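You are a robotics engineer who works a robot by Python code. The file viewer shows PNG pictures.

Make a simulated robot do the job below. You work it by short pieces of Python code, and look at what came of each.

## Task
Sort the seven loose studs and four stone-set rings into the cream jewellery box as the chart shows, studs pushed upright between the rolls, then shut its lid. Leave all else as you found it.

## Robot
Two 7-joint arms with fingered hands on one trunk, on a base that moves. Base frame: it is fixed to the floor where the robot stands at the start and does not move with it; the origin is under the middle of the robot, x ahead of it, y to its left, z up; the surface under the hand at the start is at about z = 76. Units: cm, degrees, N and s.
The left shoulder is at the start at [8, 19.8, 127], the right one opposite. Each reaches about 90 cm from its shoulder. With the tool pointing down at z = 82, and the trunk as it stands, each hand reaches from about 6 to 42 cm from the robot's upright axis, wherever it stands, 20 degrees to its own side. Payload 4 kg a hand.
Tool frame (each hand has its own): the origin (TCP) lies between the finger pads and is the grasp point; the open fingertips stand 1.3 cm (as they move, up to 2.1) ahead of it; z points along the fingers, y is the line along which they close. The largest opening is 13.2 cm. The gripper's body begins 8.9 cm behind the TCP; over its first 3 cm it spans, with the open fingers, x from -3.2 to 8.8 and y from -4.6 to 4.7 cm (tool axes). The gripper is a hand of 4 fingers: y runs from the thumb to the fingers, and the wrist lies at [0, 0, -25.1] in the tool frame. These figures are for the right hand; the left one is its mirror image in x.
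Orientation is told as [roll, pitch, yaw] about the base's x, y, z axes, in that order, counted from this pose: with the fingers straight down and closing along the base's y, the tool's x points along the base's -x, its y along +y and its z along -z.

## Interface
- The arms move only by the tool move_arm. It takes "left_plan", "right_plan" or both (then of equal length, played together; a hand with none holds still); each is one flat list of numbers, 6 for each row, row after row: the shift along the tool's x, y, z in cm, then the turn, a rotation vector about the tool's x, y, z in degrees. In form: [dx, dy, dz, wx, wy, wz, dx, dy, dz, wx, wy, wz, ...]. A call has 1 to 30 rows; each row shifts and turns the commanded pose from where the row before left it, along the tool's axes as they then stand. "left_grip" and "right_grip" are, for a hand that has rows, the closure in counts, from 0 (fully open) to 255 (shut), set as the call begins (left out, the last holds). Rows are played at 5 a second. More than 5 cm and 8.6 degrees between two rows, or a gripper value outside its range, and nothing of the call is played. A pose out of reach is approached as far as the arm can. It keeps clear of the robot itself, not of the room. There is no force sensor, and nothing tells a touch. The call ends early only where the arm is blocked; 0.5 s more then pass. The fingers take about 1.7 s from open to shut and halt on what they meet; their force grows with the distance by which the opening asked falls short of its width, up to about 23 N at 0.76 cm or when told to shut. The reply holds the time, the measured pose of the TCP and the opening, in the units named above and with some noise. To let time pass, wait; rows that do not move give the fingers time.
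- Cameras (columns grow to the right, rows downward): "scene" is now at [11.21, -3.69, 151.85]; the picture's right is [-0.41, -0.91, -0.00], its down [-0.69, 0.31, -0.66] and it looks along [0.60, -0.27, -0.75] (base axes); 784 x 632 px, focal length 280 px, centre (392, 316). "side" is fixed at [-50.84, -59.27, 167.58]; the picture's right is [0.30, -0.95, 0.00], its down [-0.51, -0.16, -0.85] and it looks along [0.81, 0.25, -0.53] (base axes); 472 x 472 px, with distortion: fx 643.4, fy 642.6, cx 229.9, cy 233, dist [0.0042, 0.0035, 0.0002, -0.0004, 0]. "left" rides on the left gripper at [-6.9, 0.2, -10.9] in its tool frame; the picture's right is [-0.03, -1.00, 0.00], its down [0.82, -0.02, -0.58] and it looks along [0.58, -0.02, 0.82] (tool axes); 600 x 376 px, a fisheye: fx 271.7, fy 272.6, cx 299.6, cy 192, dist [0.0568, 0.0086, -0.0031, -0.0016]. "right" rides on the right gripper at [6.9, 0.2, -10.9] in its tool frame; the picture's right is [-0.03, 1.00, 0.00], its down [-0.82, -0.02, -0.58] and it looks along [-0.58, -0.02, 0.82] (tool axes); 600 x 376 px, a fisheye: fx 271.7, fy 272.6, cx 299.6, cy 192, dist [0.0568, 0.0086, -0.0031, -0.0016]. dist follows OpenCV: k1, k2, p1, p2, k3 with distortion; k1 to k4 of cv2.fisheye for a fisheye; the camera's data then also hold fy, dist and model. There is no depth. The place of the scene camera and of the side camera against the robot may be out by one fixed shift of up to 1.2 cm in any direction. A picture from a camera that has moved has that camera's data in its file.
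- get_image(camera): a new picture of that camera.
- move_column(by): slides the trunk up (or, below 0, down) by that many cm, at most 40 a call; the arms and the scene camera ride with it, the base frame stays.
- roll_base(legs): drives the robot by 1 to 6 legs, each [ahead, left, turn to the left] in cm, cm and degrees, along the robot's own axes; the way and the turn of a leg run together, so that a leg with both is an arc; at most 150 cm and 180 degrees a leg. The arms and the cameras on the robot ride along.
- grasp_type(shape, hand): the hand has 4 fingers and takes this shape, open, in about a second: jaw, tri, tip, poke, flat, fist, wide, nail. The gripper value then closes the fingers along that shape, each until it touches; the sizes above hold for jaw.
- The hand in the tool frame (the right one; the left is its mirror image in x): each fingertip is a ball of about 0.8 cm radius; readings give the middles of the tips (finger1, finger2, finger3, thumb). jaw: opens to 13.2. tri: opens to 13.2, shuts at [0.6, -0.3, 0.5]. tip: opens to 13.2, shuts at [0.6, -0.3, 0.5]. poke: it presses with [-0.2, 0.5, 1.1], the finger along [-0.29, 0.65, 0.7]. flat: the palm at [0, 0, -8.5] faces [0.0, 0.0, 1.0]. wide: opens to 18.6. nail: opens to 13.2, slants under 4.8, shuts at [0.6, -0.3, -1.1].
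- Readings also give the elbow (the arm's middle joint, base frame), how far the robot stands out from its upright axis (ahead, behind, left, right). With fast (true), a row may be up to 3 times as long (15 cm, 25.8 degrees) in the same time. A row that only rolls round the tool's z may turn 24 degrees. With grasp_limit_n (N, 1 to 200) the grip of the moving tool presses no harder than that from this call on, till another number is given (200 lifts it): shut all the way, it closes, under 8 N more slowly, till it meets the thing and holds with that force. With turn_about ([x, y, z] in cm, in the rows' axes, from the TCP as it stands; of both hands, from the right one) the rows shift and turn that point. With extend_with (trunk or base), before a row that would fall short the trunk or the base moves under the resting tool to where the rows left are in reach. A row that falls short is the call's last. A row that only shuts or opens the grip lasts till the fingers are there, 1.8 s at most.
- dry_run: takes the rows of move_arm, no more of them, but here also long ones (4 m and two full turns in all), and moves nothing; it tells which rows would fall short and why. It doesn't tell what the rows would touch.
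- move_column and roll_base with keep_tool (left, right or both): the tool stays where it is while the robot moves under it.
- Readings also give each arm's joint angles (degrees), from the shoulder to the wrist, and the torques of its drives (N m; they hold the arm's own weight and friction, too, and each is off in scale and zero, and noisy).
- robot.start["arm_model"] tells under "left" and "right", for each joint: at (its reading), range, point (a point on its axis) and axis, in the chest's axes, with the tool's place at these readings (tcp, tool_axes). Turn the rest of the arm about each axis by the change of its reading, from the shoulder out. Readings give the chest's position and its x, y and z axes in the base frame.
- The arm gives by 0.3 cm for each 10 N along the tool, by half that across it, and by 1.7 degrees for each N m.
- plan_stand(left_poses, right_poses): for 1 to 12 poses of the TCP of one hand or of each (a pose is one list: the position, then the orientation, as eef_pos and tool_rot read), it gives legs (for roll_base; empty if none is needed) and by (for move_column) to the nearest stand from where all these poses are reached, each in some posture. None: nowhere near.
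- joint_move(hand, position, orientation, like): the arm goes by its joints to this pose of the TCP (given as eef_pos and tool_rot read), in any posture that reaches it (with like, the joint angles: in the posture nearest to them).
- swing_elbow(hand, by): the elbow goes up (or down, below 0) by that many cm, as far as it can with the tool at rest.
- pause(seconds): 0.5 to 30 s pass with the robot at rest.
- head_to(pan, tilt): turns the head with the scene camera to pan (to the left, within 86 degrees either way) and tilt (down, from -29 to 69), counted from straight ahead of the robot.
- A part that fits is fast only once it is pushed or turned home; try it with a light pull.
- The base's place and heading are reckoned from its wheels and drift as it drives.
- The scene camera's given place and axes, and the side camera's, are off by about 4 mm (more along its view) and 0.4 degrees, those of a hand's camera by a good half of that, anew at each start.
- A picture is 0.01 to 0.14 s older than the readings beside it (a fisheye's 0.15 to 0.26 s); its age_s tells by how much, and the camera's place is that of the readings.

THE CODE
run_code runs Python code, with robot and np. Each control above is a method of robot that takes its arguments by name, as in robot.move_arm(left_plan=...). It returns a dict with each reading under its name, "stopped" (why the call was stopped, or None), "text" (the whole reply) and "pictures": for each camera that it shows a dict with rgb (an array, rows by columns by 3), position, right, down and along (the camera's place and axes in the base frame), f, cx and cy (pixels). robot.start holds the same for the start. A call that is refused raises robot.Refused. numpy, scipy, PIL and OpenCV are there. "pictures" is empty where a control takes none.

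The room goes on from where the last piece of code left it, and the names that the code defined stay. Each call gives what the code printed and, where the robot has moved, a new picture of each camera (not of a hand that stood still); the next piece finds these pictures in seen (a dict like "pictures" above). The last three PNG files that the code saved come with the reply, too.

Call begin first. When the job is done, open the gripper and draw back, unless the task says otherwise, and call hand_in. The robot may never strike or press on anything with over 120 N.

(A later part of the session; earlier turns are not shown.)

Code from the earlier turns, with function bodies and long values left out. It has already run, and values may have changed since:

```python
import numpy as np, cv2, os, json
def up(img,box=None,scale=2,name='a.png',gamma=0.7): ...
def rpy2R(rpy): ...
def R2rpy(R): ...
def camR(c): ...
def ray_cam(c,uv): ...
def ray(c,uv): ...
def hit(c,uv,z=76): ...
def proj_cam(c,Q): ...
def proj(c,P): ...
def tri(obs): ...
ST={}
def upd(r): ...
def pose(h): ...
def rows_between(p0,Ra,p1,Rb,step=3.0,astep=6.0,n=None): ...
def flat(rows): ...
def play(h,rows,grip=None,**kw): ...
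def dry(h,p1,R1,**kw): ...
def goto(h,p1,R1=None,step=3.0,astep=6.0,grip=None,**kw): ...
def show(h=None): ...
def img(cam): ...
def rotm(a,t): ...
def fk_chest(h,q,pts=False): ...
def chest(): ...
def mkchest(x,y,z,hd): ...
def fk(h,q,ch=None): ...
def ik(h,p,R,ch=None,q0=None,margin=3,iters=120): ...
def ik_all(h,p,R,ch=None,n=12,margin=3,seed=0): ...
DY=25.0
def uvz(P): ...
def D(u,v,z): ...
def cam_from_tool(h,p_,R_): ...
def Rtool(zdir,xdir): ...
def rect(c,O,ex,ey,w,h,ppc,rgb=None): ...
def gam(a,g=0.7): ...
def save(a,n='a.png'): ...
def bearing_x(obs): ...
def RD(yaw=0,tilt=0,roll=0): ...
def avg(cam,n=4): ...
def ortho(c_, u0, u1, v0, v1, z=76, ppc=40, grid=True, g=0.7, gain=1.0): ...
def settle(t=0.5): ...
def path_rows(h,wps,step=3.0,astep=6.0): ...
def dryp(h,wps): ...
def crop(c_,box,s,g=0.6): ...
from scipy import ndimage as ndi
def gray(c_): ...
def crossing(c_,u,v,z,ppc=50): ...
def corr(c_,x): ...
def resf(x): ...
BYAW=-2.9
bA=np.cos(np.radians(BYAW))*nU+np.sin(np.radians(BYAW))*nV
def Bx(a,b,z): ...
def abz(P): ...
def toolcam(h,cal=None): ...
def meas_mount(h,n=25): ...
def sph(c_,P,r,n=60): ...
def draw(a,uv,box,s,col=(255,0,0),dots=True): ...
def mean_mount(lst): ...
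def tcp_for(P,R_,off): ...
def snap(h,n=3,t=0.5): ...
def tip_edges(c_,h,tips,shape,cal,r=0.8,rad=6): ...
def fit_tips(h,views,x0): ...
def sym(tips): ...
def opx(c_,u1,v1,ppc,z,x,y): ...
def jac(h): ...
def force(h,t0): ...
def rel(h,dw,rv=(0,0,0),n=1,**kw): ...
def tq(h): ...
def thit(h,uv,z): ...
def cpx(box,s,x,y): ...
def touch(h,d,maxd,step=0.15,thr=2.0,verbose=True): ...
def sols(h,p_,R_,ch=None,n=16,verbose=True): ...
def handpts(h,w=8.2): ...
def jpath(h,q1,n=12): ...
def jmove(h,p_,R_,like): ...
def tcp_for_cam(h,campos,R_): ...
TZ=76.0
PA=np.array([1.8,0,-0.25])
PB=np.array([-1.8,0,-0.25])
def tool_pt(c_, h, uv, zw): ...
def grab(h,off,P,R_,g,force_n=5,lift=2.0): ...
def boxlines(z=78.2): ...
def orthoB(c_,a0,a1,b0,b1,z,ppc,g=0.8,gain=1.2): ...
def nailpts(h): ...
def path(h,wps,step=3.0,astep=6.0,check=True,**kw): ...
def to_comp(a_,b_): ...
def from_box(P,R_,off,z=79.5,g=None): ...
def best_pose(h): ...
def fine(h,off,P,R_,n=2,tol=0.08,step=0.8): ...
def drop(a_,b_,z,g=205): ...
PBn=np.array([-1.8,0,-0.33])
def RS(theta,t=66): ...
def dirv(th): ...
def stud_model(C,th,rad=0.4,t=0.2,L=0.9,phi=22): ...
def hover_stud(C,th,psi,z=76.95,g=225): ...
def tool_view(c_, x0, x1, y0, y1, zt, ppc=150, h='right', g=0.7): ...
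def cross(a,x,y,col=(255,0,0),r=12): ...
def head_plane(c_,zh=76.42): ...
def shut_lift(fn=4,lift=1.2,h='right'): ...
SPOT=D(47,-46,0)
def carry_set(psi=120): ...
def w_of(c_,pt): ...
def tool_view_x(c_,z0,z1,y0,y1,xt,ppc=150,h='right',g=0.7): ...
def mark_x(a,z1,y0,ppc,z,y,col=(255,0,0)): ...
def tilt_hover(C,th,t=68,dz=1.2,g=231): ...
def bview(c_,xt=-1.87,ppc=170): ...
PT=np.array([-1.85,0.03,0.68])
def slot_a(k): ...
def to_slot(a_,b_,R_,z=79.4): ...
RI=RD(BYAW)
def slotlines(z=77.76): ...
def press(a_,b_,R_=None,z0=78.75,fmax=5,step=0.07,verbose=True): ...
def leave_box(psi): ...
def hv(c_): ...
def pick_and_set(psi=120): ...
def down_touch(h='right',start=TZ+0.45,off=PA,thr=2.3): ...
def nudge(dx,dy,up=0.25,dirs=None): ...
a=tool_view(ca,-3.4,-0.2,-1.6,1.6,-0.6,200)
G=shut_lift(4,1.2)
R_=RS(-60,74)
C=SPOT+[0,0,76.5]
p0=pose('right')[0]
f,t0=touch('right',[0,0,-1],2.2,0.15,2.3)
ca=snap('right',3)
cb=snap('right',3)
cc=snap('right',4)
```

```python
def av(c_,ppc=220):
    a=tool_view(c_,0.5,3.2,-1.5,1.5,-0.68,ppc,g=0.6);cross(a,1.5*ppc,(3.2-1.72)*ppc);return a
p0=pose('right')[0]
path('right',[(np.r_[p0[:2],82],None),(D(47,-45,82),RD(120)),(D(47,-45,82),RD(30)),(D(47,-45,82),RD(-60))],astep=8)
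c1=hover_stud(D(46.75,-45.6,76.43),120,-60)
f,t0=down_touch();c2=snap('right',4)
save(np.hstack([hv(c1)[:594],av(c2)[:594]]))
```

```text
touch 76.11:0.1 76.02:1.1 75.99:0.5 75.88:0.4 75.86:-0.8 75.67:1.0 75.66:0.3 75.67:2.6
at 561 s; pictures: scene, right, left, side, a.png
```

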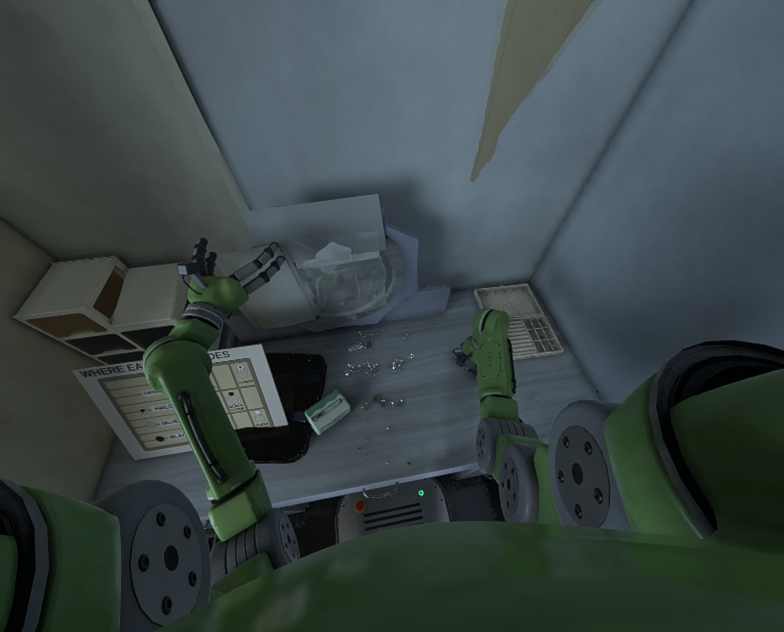

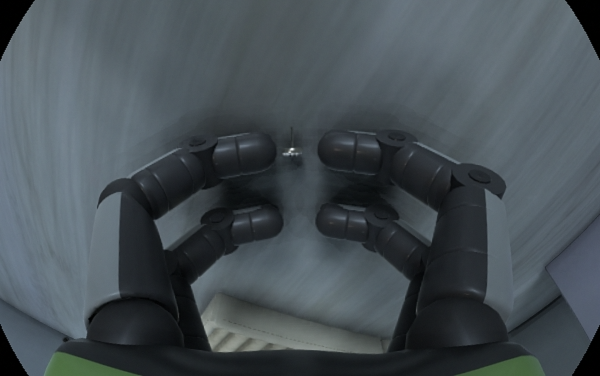

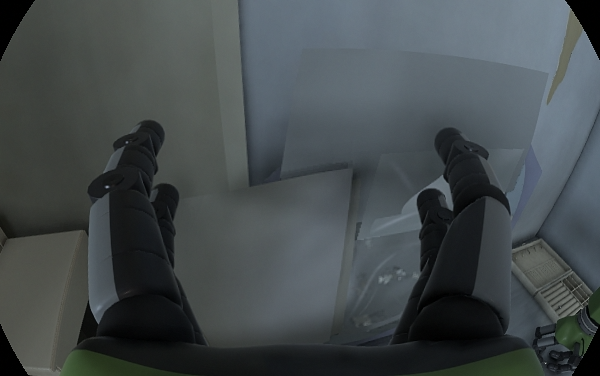

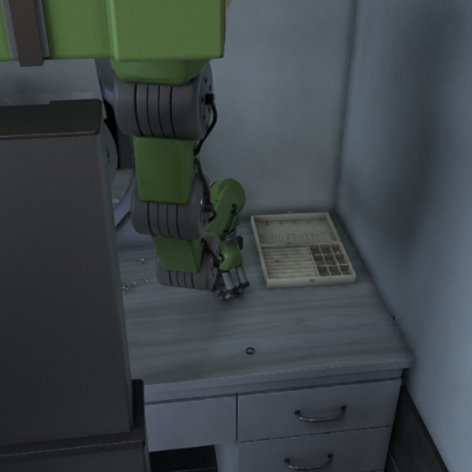

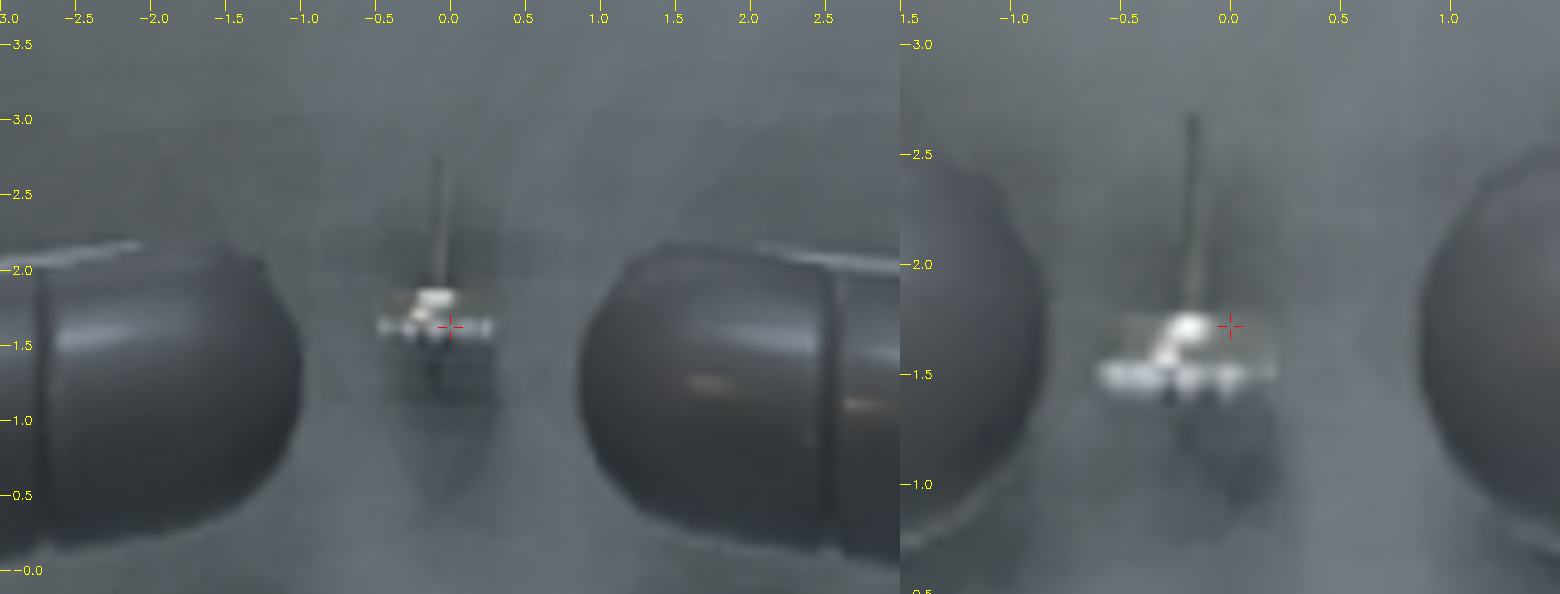

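```python
def plane_img(c_,mode,ppc=100):
    tc=toolcam('right');g=np.log(gray(c_)+10)
    if mode=='A': return rect(tc,np.array([4.0,-1.5,-0.68]),np.array([0,1.,0]),np.array([-1.,0,0]),3,4,ppc,rgb=g),4.0
    return rect(tc,np.array([-1.87,-1.5,2.0]),np.array([0,1.,0]),np.array([0,0,-1.]),3,4,ppc,rgb=g),2.0
def track(c0,c1,mode,s,y,lo=0.35,hi=1.0,hw=0.42):
    a,top=plane_img(c0,mode);b,_=plane_img(c1,mode)
    a=a-ndi.gaussian_filter(a,25);b=b-ndi.gaussian_filter(b,25)
    r0=int((top-s-hi)*100);r1=int((top-s+lo)*100);k0=int((y+1.5-hw)*100);k1=int((y+1.5+hw)*100);m=45
    M=cv2.matchTemplate(b[r0-m:r1+m,k0-m:k1+m].astype(np.float32),a[r0:r1,k0:k1].astype(np.float32),cv2.TM_CCOEFF_NORMED)
    i,j=np.unravel_index(M.argmax(),M.shape);return s-(i-m)/100,y+(j-m)/100,M.max()
def centre(c0,mode,s,y,target,th=None,tol=0.04,n=4):
    s0,y0=s,y;c_=c0
    for i in range(n):
        if abs(s-target)<tol and abs(y)<0.08: break
        if mode=='A': nudge(s-target,y)
        else: nudge((s-target)/1.38,y,dirs=(dirv(th),pose('right')[1][:,1]))
        c_=snap('right',3);s,y,q=track(c0,c_,mode,s0,y0,lo=0.35 if mode=='A' else 0.5);print('now %.2f %.2f q=%.2f'%(s,y,q),'F',force('right',t0))
        if q<0.55: break
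    return c_
c3=centre(c2,'A',1.6,-0.18,1.73)
save(av(c3))
```

```text
now 1.61 0.02 q=0.94 F [0.03 0.65 4.14]
now 1.78 0.13 q=0.93 F [0.15 0.1  2.25]
now 1.77 -0.02 q=0.95 F [-0.21 -0.36  2.7 ]
now 1.70 -0.06 q=0.94 F [-1.25 -1.31  3.97]
at 571 s; pictures: scene, side, a.png
```

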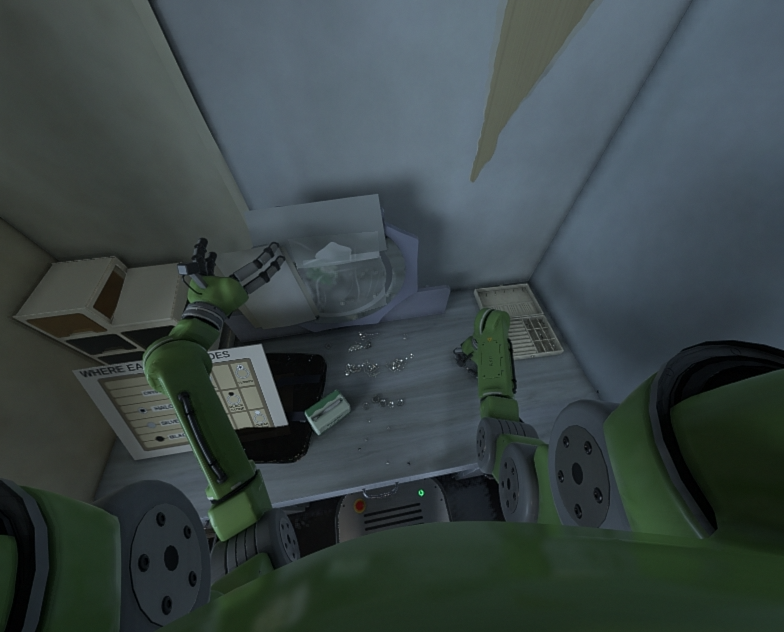

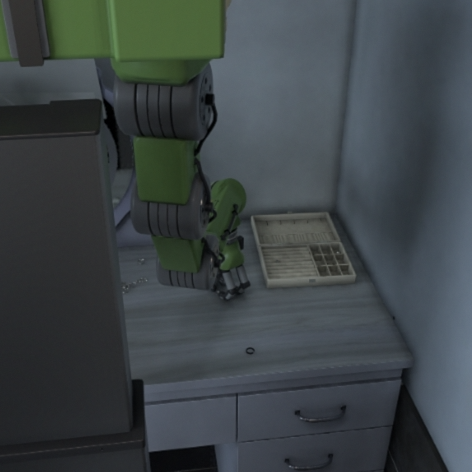

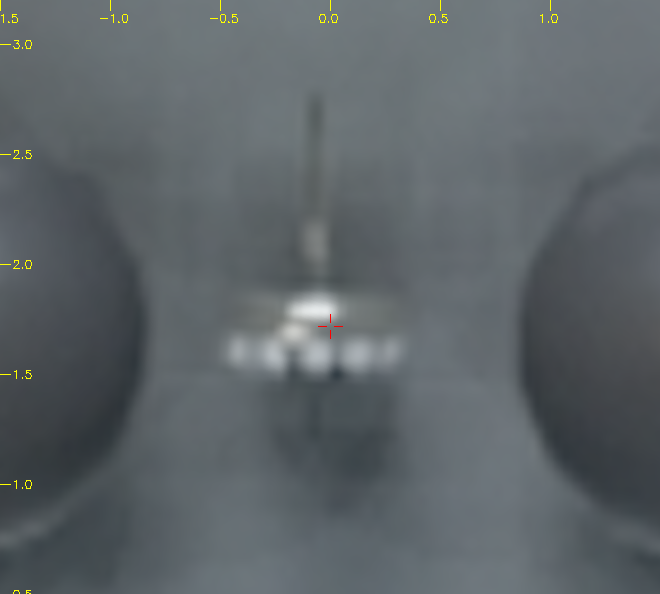

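```python
def held_A(c_): return c_['tips'][0,1]-c_['tips'][3,1]>1.45
def set_down():
    settle();ca=snap('right',2);print(ca['tips'].tolist())
    f,t0=down_touch(thr=1.6)
    play('right',[[0]*6],grip=225);settle(1.0);cb=snap('right',3)
    rel('right',[0,0,1.5],n=3);cc=snap('right',4)
    return ca,cb,cc
def show_set(G1,G2):
    save(np.hstack([tool_view(c_,0.3,3.5,-1.1,1.1,-0.68) for c_ in (G1[1],G1[2],G2[0])]+[tool_view(G2[2],0.3,3.5,-1.6,1.6,head_plane(G2[2]))]))
G1=shut_lift(4,0.9)
if held_A(G1[2]):
    path('right',[(tcp_for(SPOT+[0,0,77.0],RD(p_),PA),RD(p_)) for p_ in (-30,0,30,60,90,120)],astep=8)
    G2=set_down();show_set(G1,G2)
else: print('NOT HELD')
```

```text
shut [[1.87, 0.95, -1.03], [-1.78, 0.66, -1.22], [-1.75, -0.56, -1.16], [1.82, -1.02, -1.09]]
lifted [[1.87, 0.77, -1.1], [-1.75, 0.66, -1.1], [-1.82, -0.62, -1.07], [1.82, -1.02, -1.09]]
[[1.87, 0.77, -1.1], [-1.75, 0.66, -1.1], [-1.82, -0.62, -1.07], [1.82, -1.02, -1.09]]
touch 76.06:0.6 76.07:0.3 75.82:0.4 75.72:1.8
at 592 s; pictures: scene, right, left, side, a.png
```

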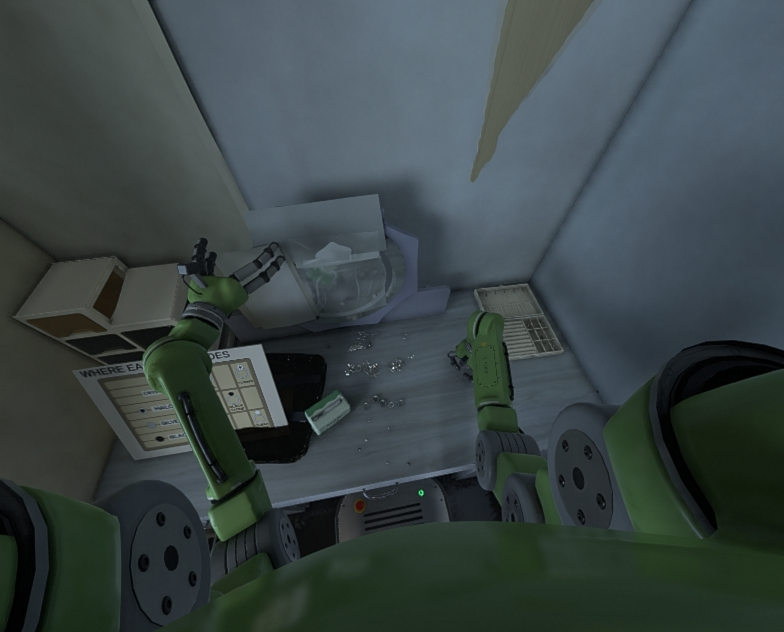

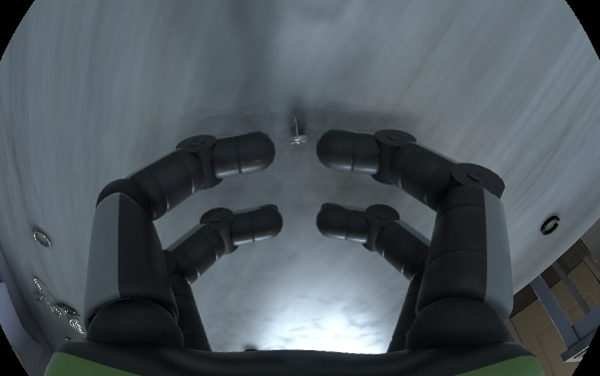

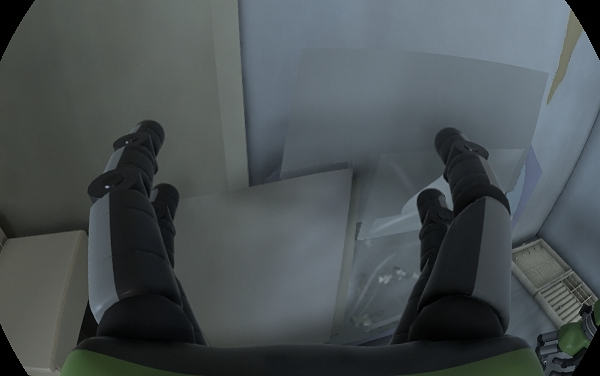

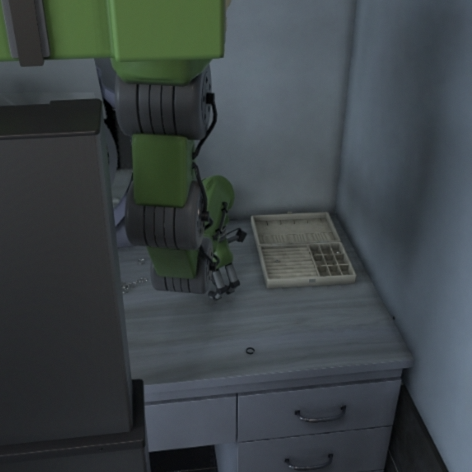

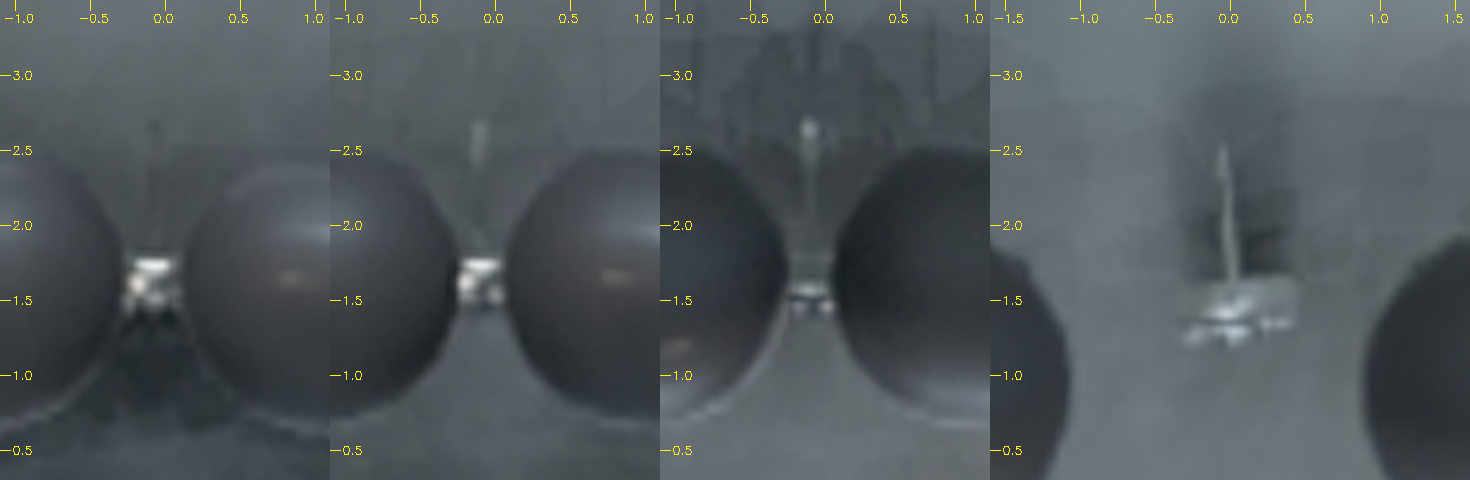

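```python
def tilt_touch(C,th,g=231):
    c1=tilt_hover(C,th,dz=1.0,g=g)
    rel('right',[0,0,-0.5],n=2);settle()
    f,t0=touch('right',[0,0,-1],1.2,0.08,2.4)
    c2=snap('right',4);print(uvz(w_of(c2,PBn)),(tq('right')-t0))
    return c2,t0
C=w_of(G2[2],[1.5,0.05,head_plane(G2[2])]);th=-54
c2,t0=tilt_touch(C,th);save(bview(c2,ppc=200))
```

```text
touch 78.70:-0.3 78.45:-0.1 78.42:0.0 78.36:0.3 78.26:-0.1 78.26:-0.0 78.17:-0.5 78.13:1.0 78.06:4.4
[ 46.94 -45.69  76.54] [-0.07 -0.54 -1.   -1.16  0.82 -0.33  0.01]
at 610 s; pictures: scene, right, left, side, a.png
```

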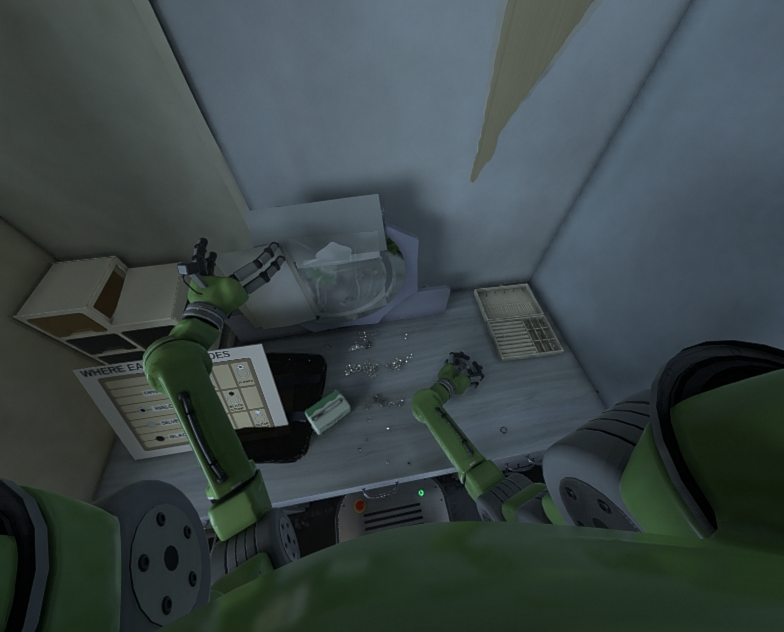

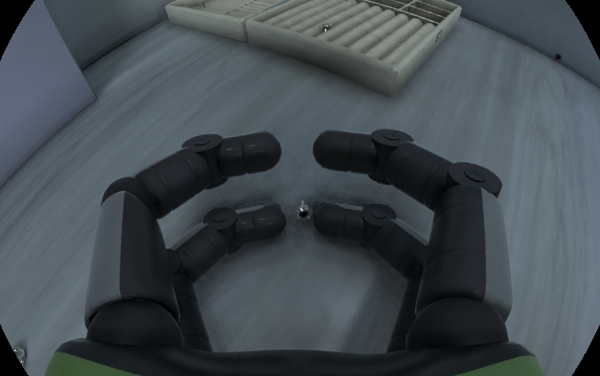

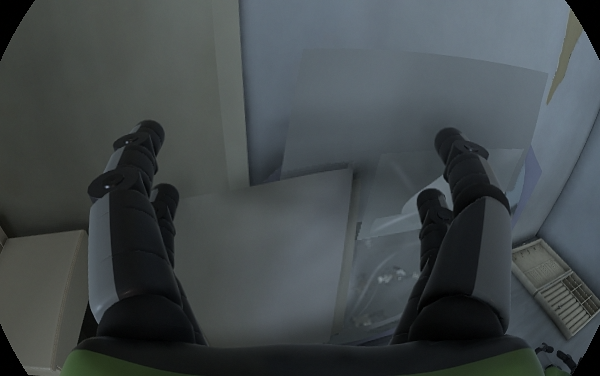

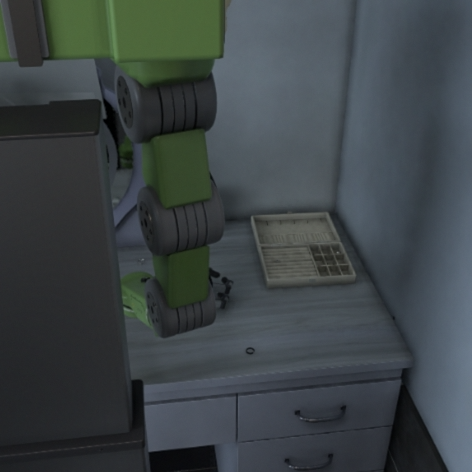

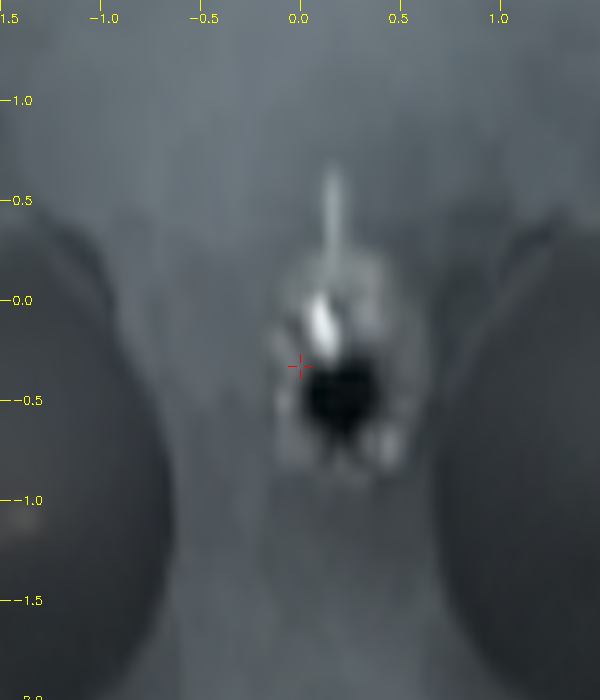

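```python
c3=centre(c2,'B',-0.48,0.2,-0.55,th,tol=0.06)
F=force('right',t0)
if F[2]>3: rel('right',[0,0,0.05])
G=shut_lift(4,1.5)
save(np.hstack([bview(c_,ppc=150) for c_ in G]))
```

```text
now -0.62 -0.13 q=0.90 F [-1.88  0.52  4.61]
now -0.46 -0.06 q=0.94 F [-1.31 -0.85  5.35]
now -0.75 0.08 q=0.93 F [ 0.83 -0.48  5.15]
now -0.51 -0.07 q=0.89 F [ 1.44 -0.96  2.16]
shut [[1.78, 0.59, -1.25], [-1.81, 0.84, -1.02], [-1.77, -0.97, -1.0], [1.86, -0.69, -1.09]]
lifted [[1.78, 0.59, -1.25], [-1.81, 0.84, -1.02], [-1.77, -0.97, -1.0], [1.86, -0.69, -1.09]]
at 626 s; pictures: scene, right, left, side, a.png
```

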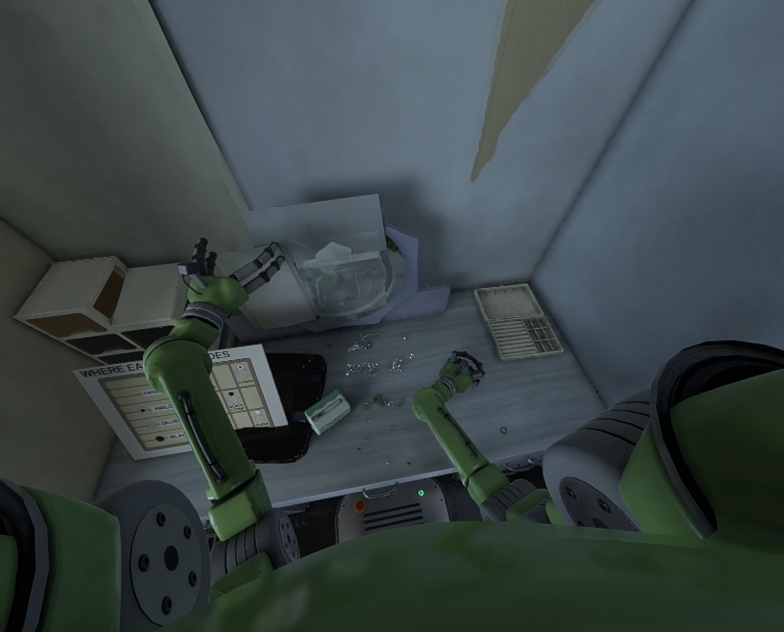

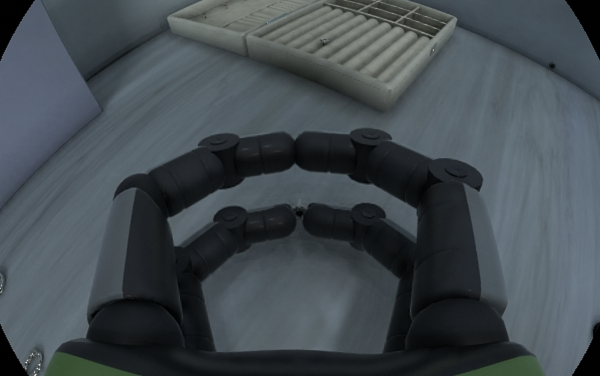

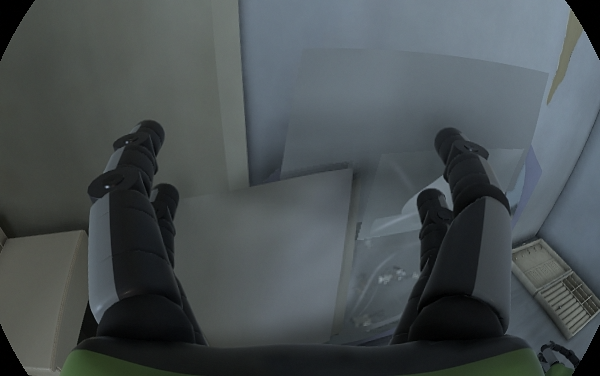

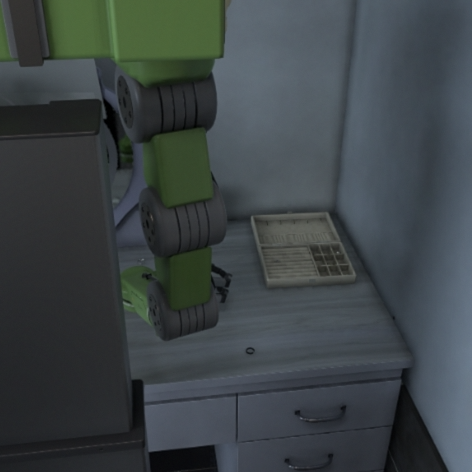

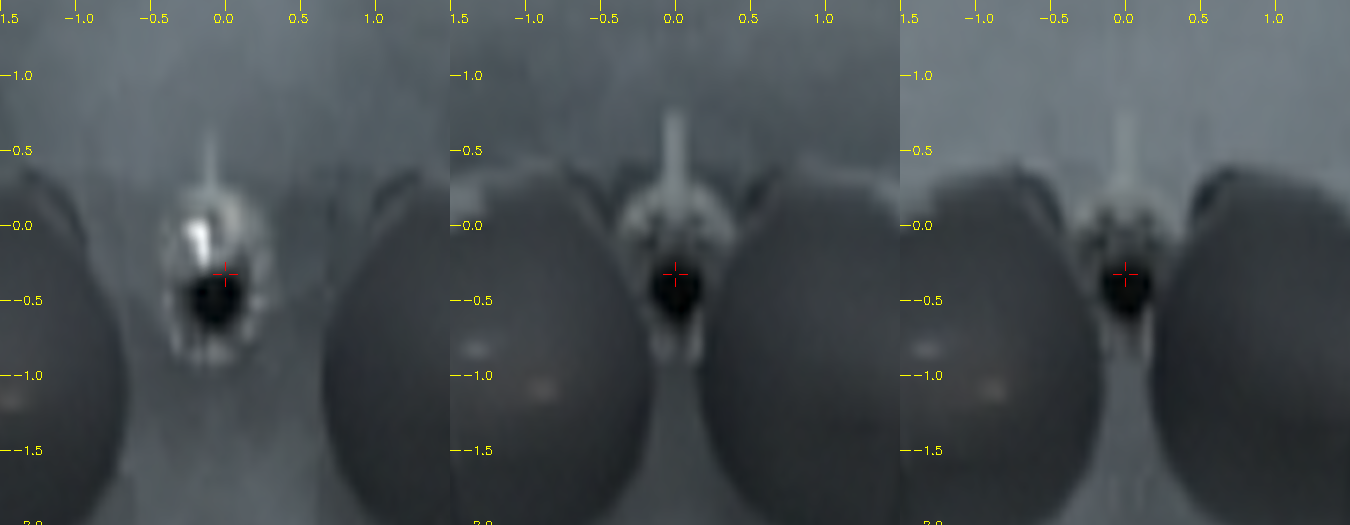

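```python
def insert(k,b_,R_,ptz=0.7,fthr=3.0):
    global PT,t0
    PT=np.array([-1.85,0.0,ptz]);a_=slot_a(k)
    c0=to_slot(a_,b_,R_,79.2)
    print('held',c0['tips'][1:3,1])
    if c0['tips'][1,1]-c0['tips'][2,1]<1.5: print('LOST?');return [c0]
    print(abz(fine('right',PT,Bx(a_,b_,78.25),R_,n=3,tol=0.06)))
    rel('right',[0,0,-0.15]);settle();t0=tq('right');IM=[c0,snap('right',3)];log=[];ea=[]
    for i in range(12):
        d=np.array([0,0,-0.14])
        if len(ea)>=2 and abs(np.mean(ea[-2:]))>0.08: d=d-0.6*np.mean(ea[-2:])*bA;ea=[]
        rel('right',d);settle();F=force('right',t0);c_=snap('right',2);IM.append(c_);q=abz(w_of(c_,PT));ea.append(q[0]-a_)
        log.append('%.2f/%.2f:%.1f'%(q[0]-a_,q[2],F[2]))
        if F[2]>fthr: break
    print(' '.join(log),c_['tips'][1:3,1:].ravel())
    return IM
def release_look(k,b_):
    play('right',[[0]*6],grip=234);settle(1.0);ca=snap('right',3)
    rel('right',[0,0,1.2],n=4)
    a_=slot_a(k)
    path('right',[(np.r_[pose('right')[0][:2],81],None),(Bx(min(a_+3.5,4.5),10,80.8),RD(BYAW,5))],grip=170);cc=snap('right',5)
    return ca,cc
def strip(IM,ca,cc,k):
    sel=[IM[i] for i in (1,len(IM)//2+1,-1)]+[ca];a_=slot_a(k)
    save(np.hstack([tool_view_x(c_,-1.5,1.5,-0.7,0.7,-1.87,150,g=0.55) for c_ in sel]+[orthoB(cc,a_-3,a_+3,4.5,15.5,78.2,75)]))
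IM=insert(4,6.95,RI,0.76)
if len(IM)>1:
    ca,cc=release_look(4,6.95);strip(IM,ca,cc,4)
```

```text
[ 0.79  6.98 79.2 ]
held [ 0.84 -0.97]
[ 0.73  7.04 78.3 ]
-0.05/77.86:-0.4 0.00/77.89:0.4 -0.09/77.59:-0.3 -0.06/77.55:0.1 -0.02/77.35:-0.0 -0.07/77.26:0.3 0.09/77.11:0.3 0.12/76.99:0.7 0.04/76.90:2.0 0.02/76.88:4.1 [ 0.87 -1.14 -0.88 -1.09]
at 665 s; pictures: scene, right, left, side, a.png
```

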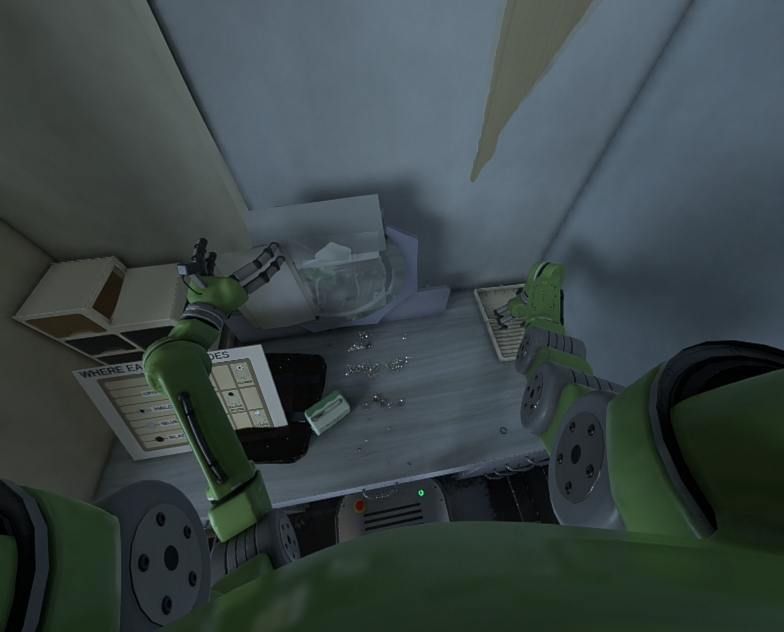

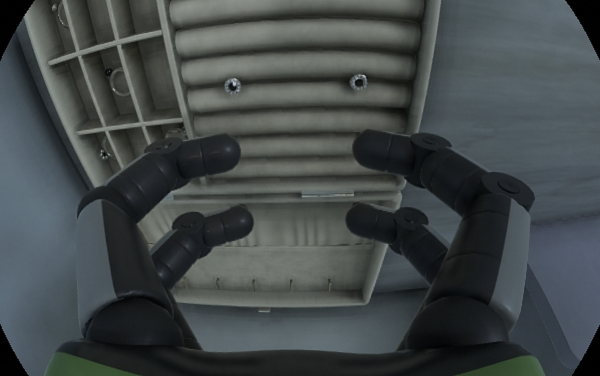

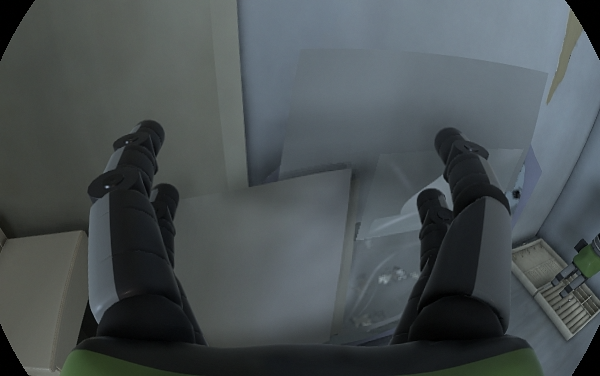

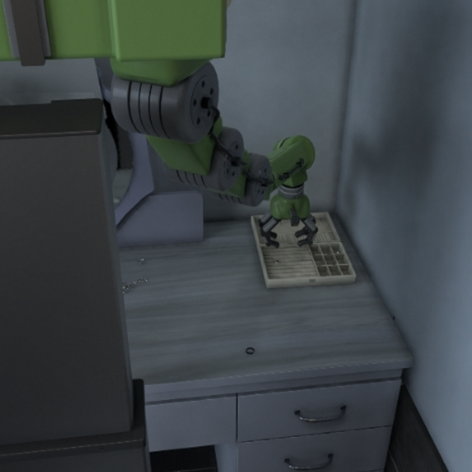

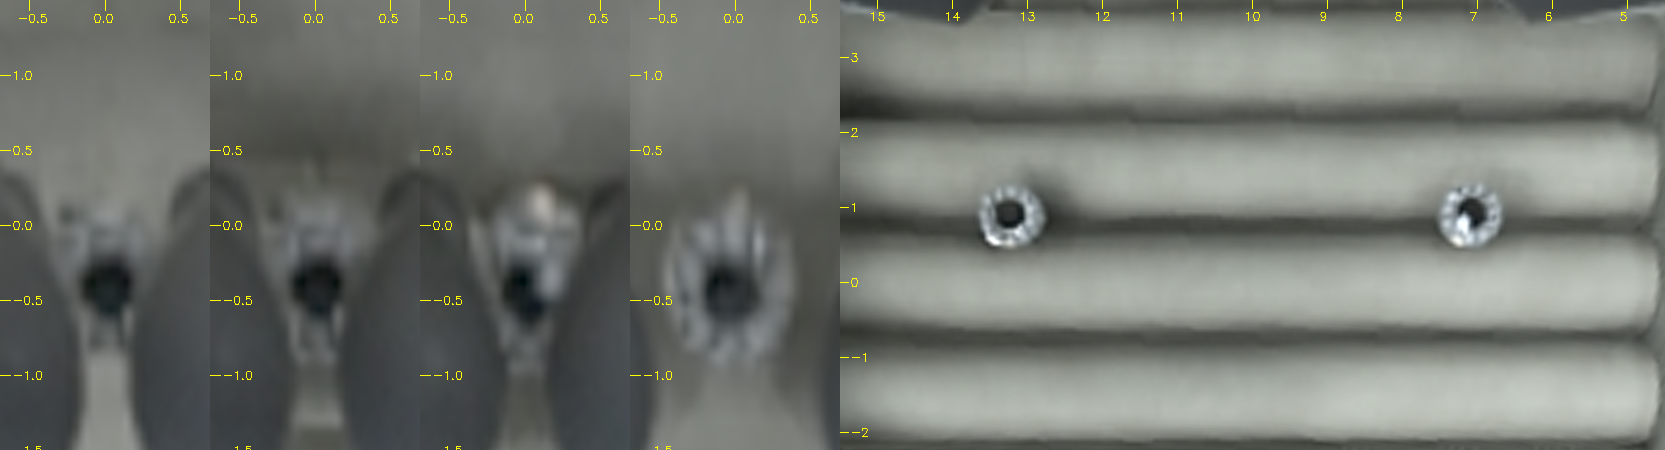

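```python
leave_box(-29)
c1=hover_stud(D(32.83,-17.08,76.43),151,-29)
f,t0=down_touch();c2=snap('right',4)
save(av(c2));show('right')
```

```text
touch 76.06:0.4 76.01:0.5 75.82:0.0 75.82:-0.5 75.77:0.1 75.77:3.8
right [38.55, -1.7, 75.78] [0.0, 0.0, -4.1] w 1.64 q [-35.6, -15.1, 11.1, 94.6, 144.4, 110.2, 118.7] elb [23.27, -27.78, 104.06]
at 686 s; pictures: scene, right, left, side, a.png
```

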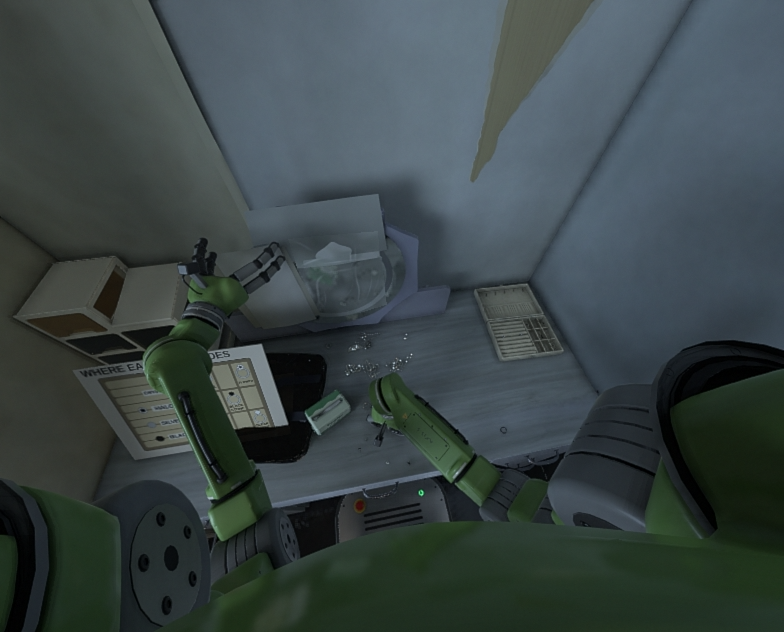

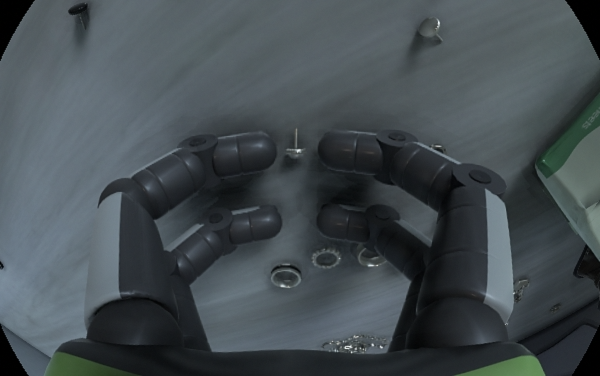

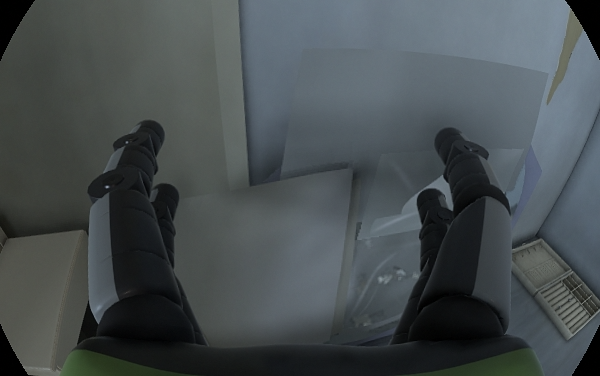

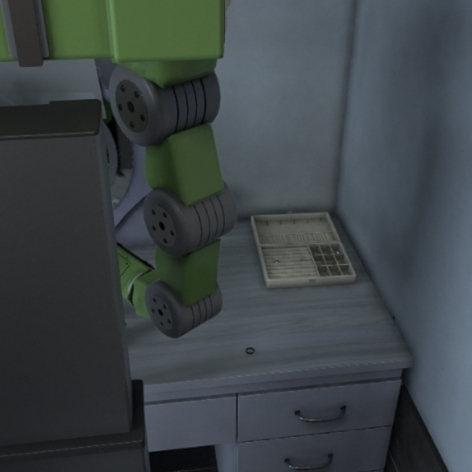

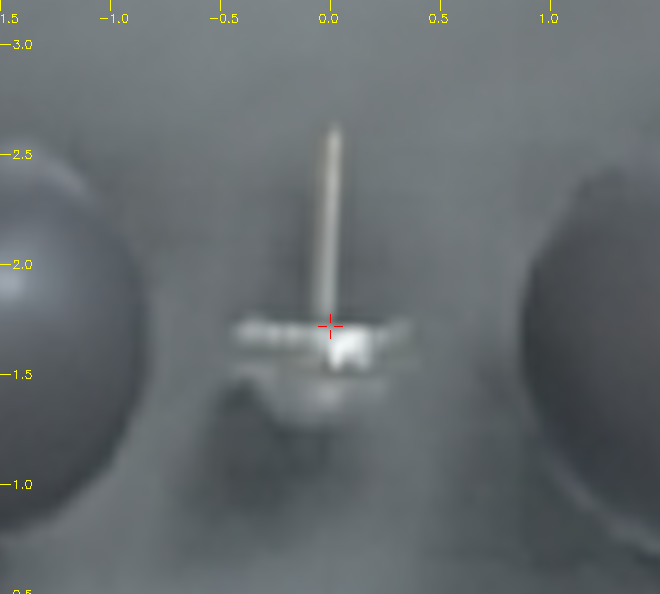

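```python
def carry_set(psi=120):
    p0,R0_=pose('right');R_=RD(psi);y0=R2rpy(R0_)[2]-DY
    q7=ST['right_joint angles'][6];d=(psi-y0+180)%360-180
    if abs(q7-40-d)>165: d=d-360*np.sign(d)
    path('right',[(np.r_[p0[:2],78.5],None),(D(34,-26,78.8),RD(y0+d/3)),(D(40,-36,78.8),RD(y0+2*d/3)),(tcp_for(SPOT+[0,0,78.5],R_,PA),R_),(tcp_for(SPOT+[0,0,77],R_,PA),R_)],step=2.2,astep=7)
    return set_down()
c3=centre(c2,'A',1.62,-0.02,1.77,tol=0.05,n=6)
G1=shut_lift(4,0.9)
if held_A(G1[2]):
    G2=carry_set();show_set(G1,G2)
else:
    print('NOT HELD');save(np.hstack([tool_view(c_,0.3,3.5,-1.6,1.6,-0.68) for c_ in G1]))
```

```text
now 1.69 0.07 q=0.90 F [ 0.08 -0.33  0.93]
now 1.82 0.02 q=0.86 F [-0.06 -0.3   3.06]
now 1.84 -0.09 q=0.90 F [0.18 0.35 2.09]
now 1.73 0.07 q=0.91 F [-0.21 -0.36  2.57]
shut [[1.82, 0.91, -1.07], [-1.8, 0.6, -1.19], [-1.79, -0.57, -1.17], [1.87, -0.99, -1.06]]
lifted [[1.82, 0.91, -1.07], [-1.77, 0.69, -1.2], [-1.79, -0.57, -1.17], [1.87, -0.99, -1.06]]
[[1.81, 0.82, -1.09], [-1.78, 0.6, -1.09], [-1.79, -0.57, -1.17], [1.87, -0.99, -1.06]]
touch 76.10:-0.3 75.92:0.7 75.87:1.4 75.82:3.0
at 718 s; pictures: scene, right, side, a.png
```

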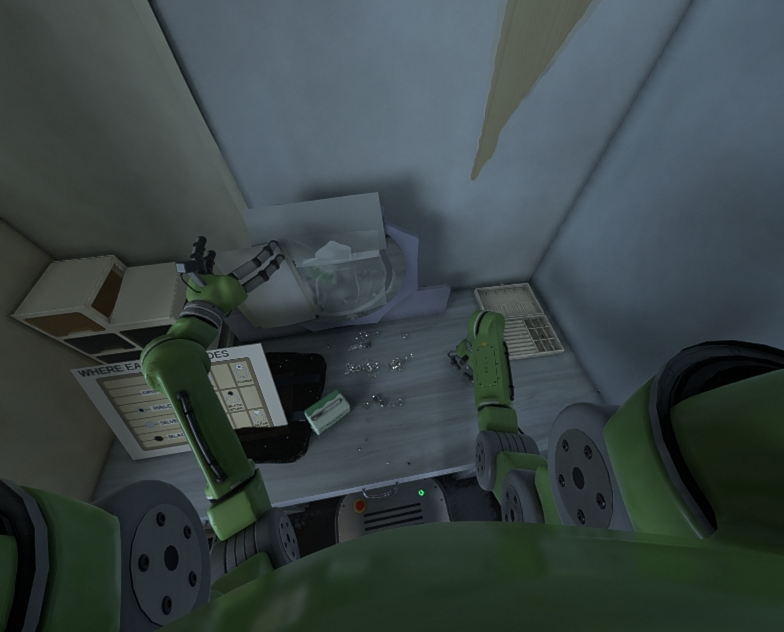

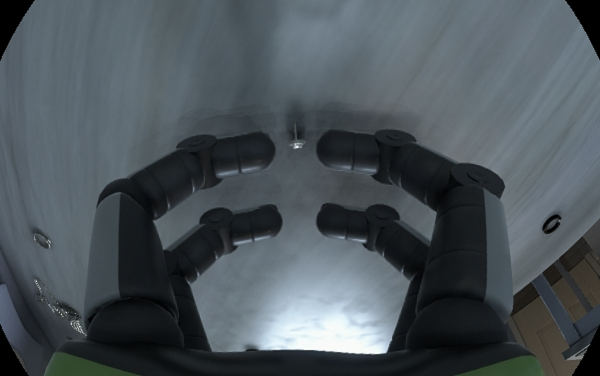

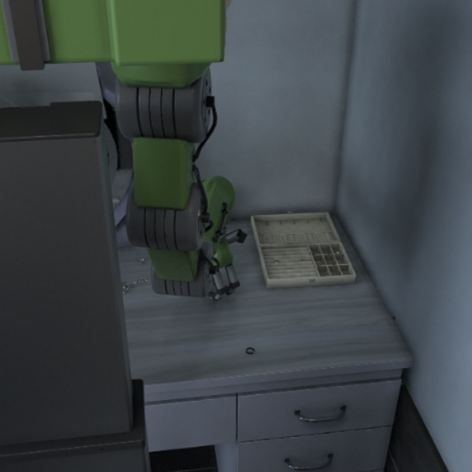

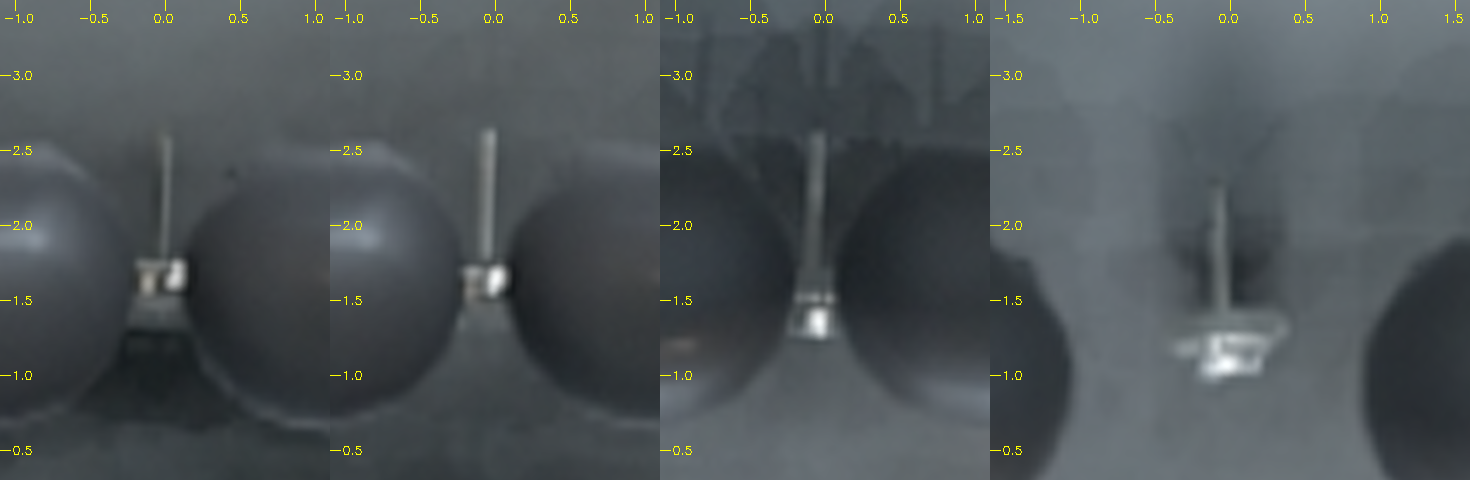

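```python
C=w_of(G2[2],[1.3,-0.02,head_plane(G2[2])]);th=-57
c2,t0=tilt_touch(C,th);save(bview(c2,ppc=200))
```

```text
touch 78.31:-0.1 78.27:0.9 78.13:-0.8 78.10:0.4 78.05:2.1 78.03:5.5
[ 46.6  -45.46  76.46] [-0.07 -0.98 -1.97 -1.75  1.14 -0.09  0.02]
at 733 s; pictures: scene, right, side, a.png
```

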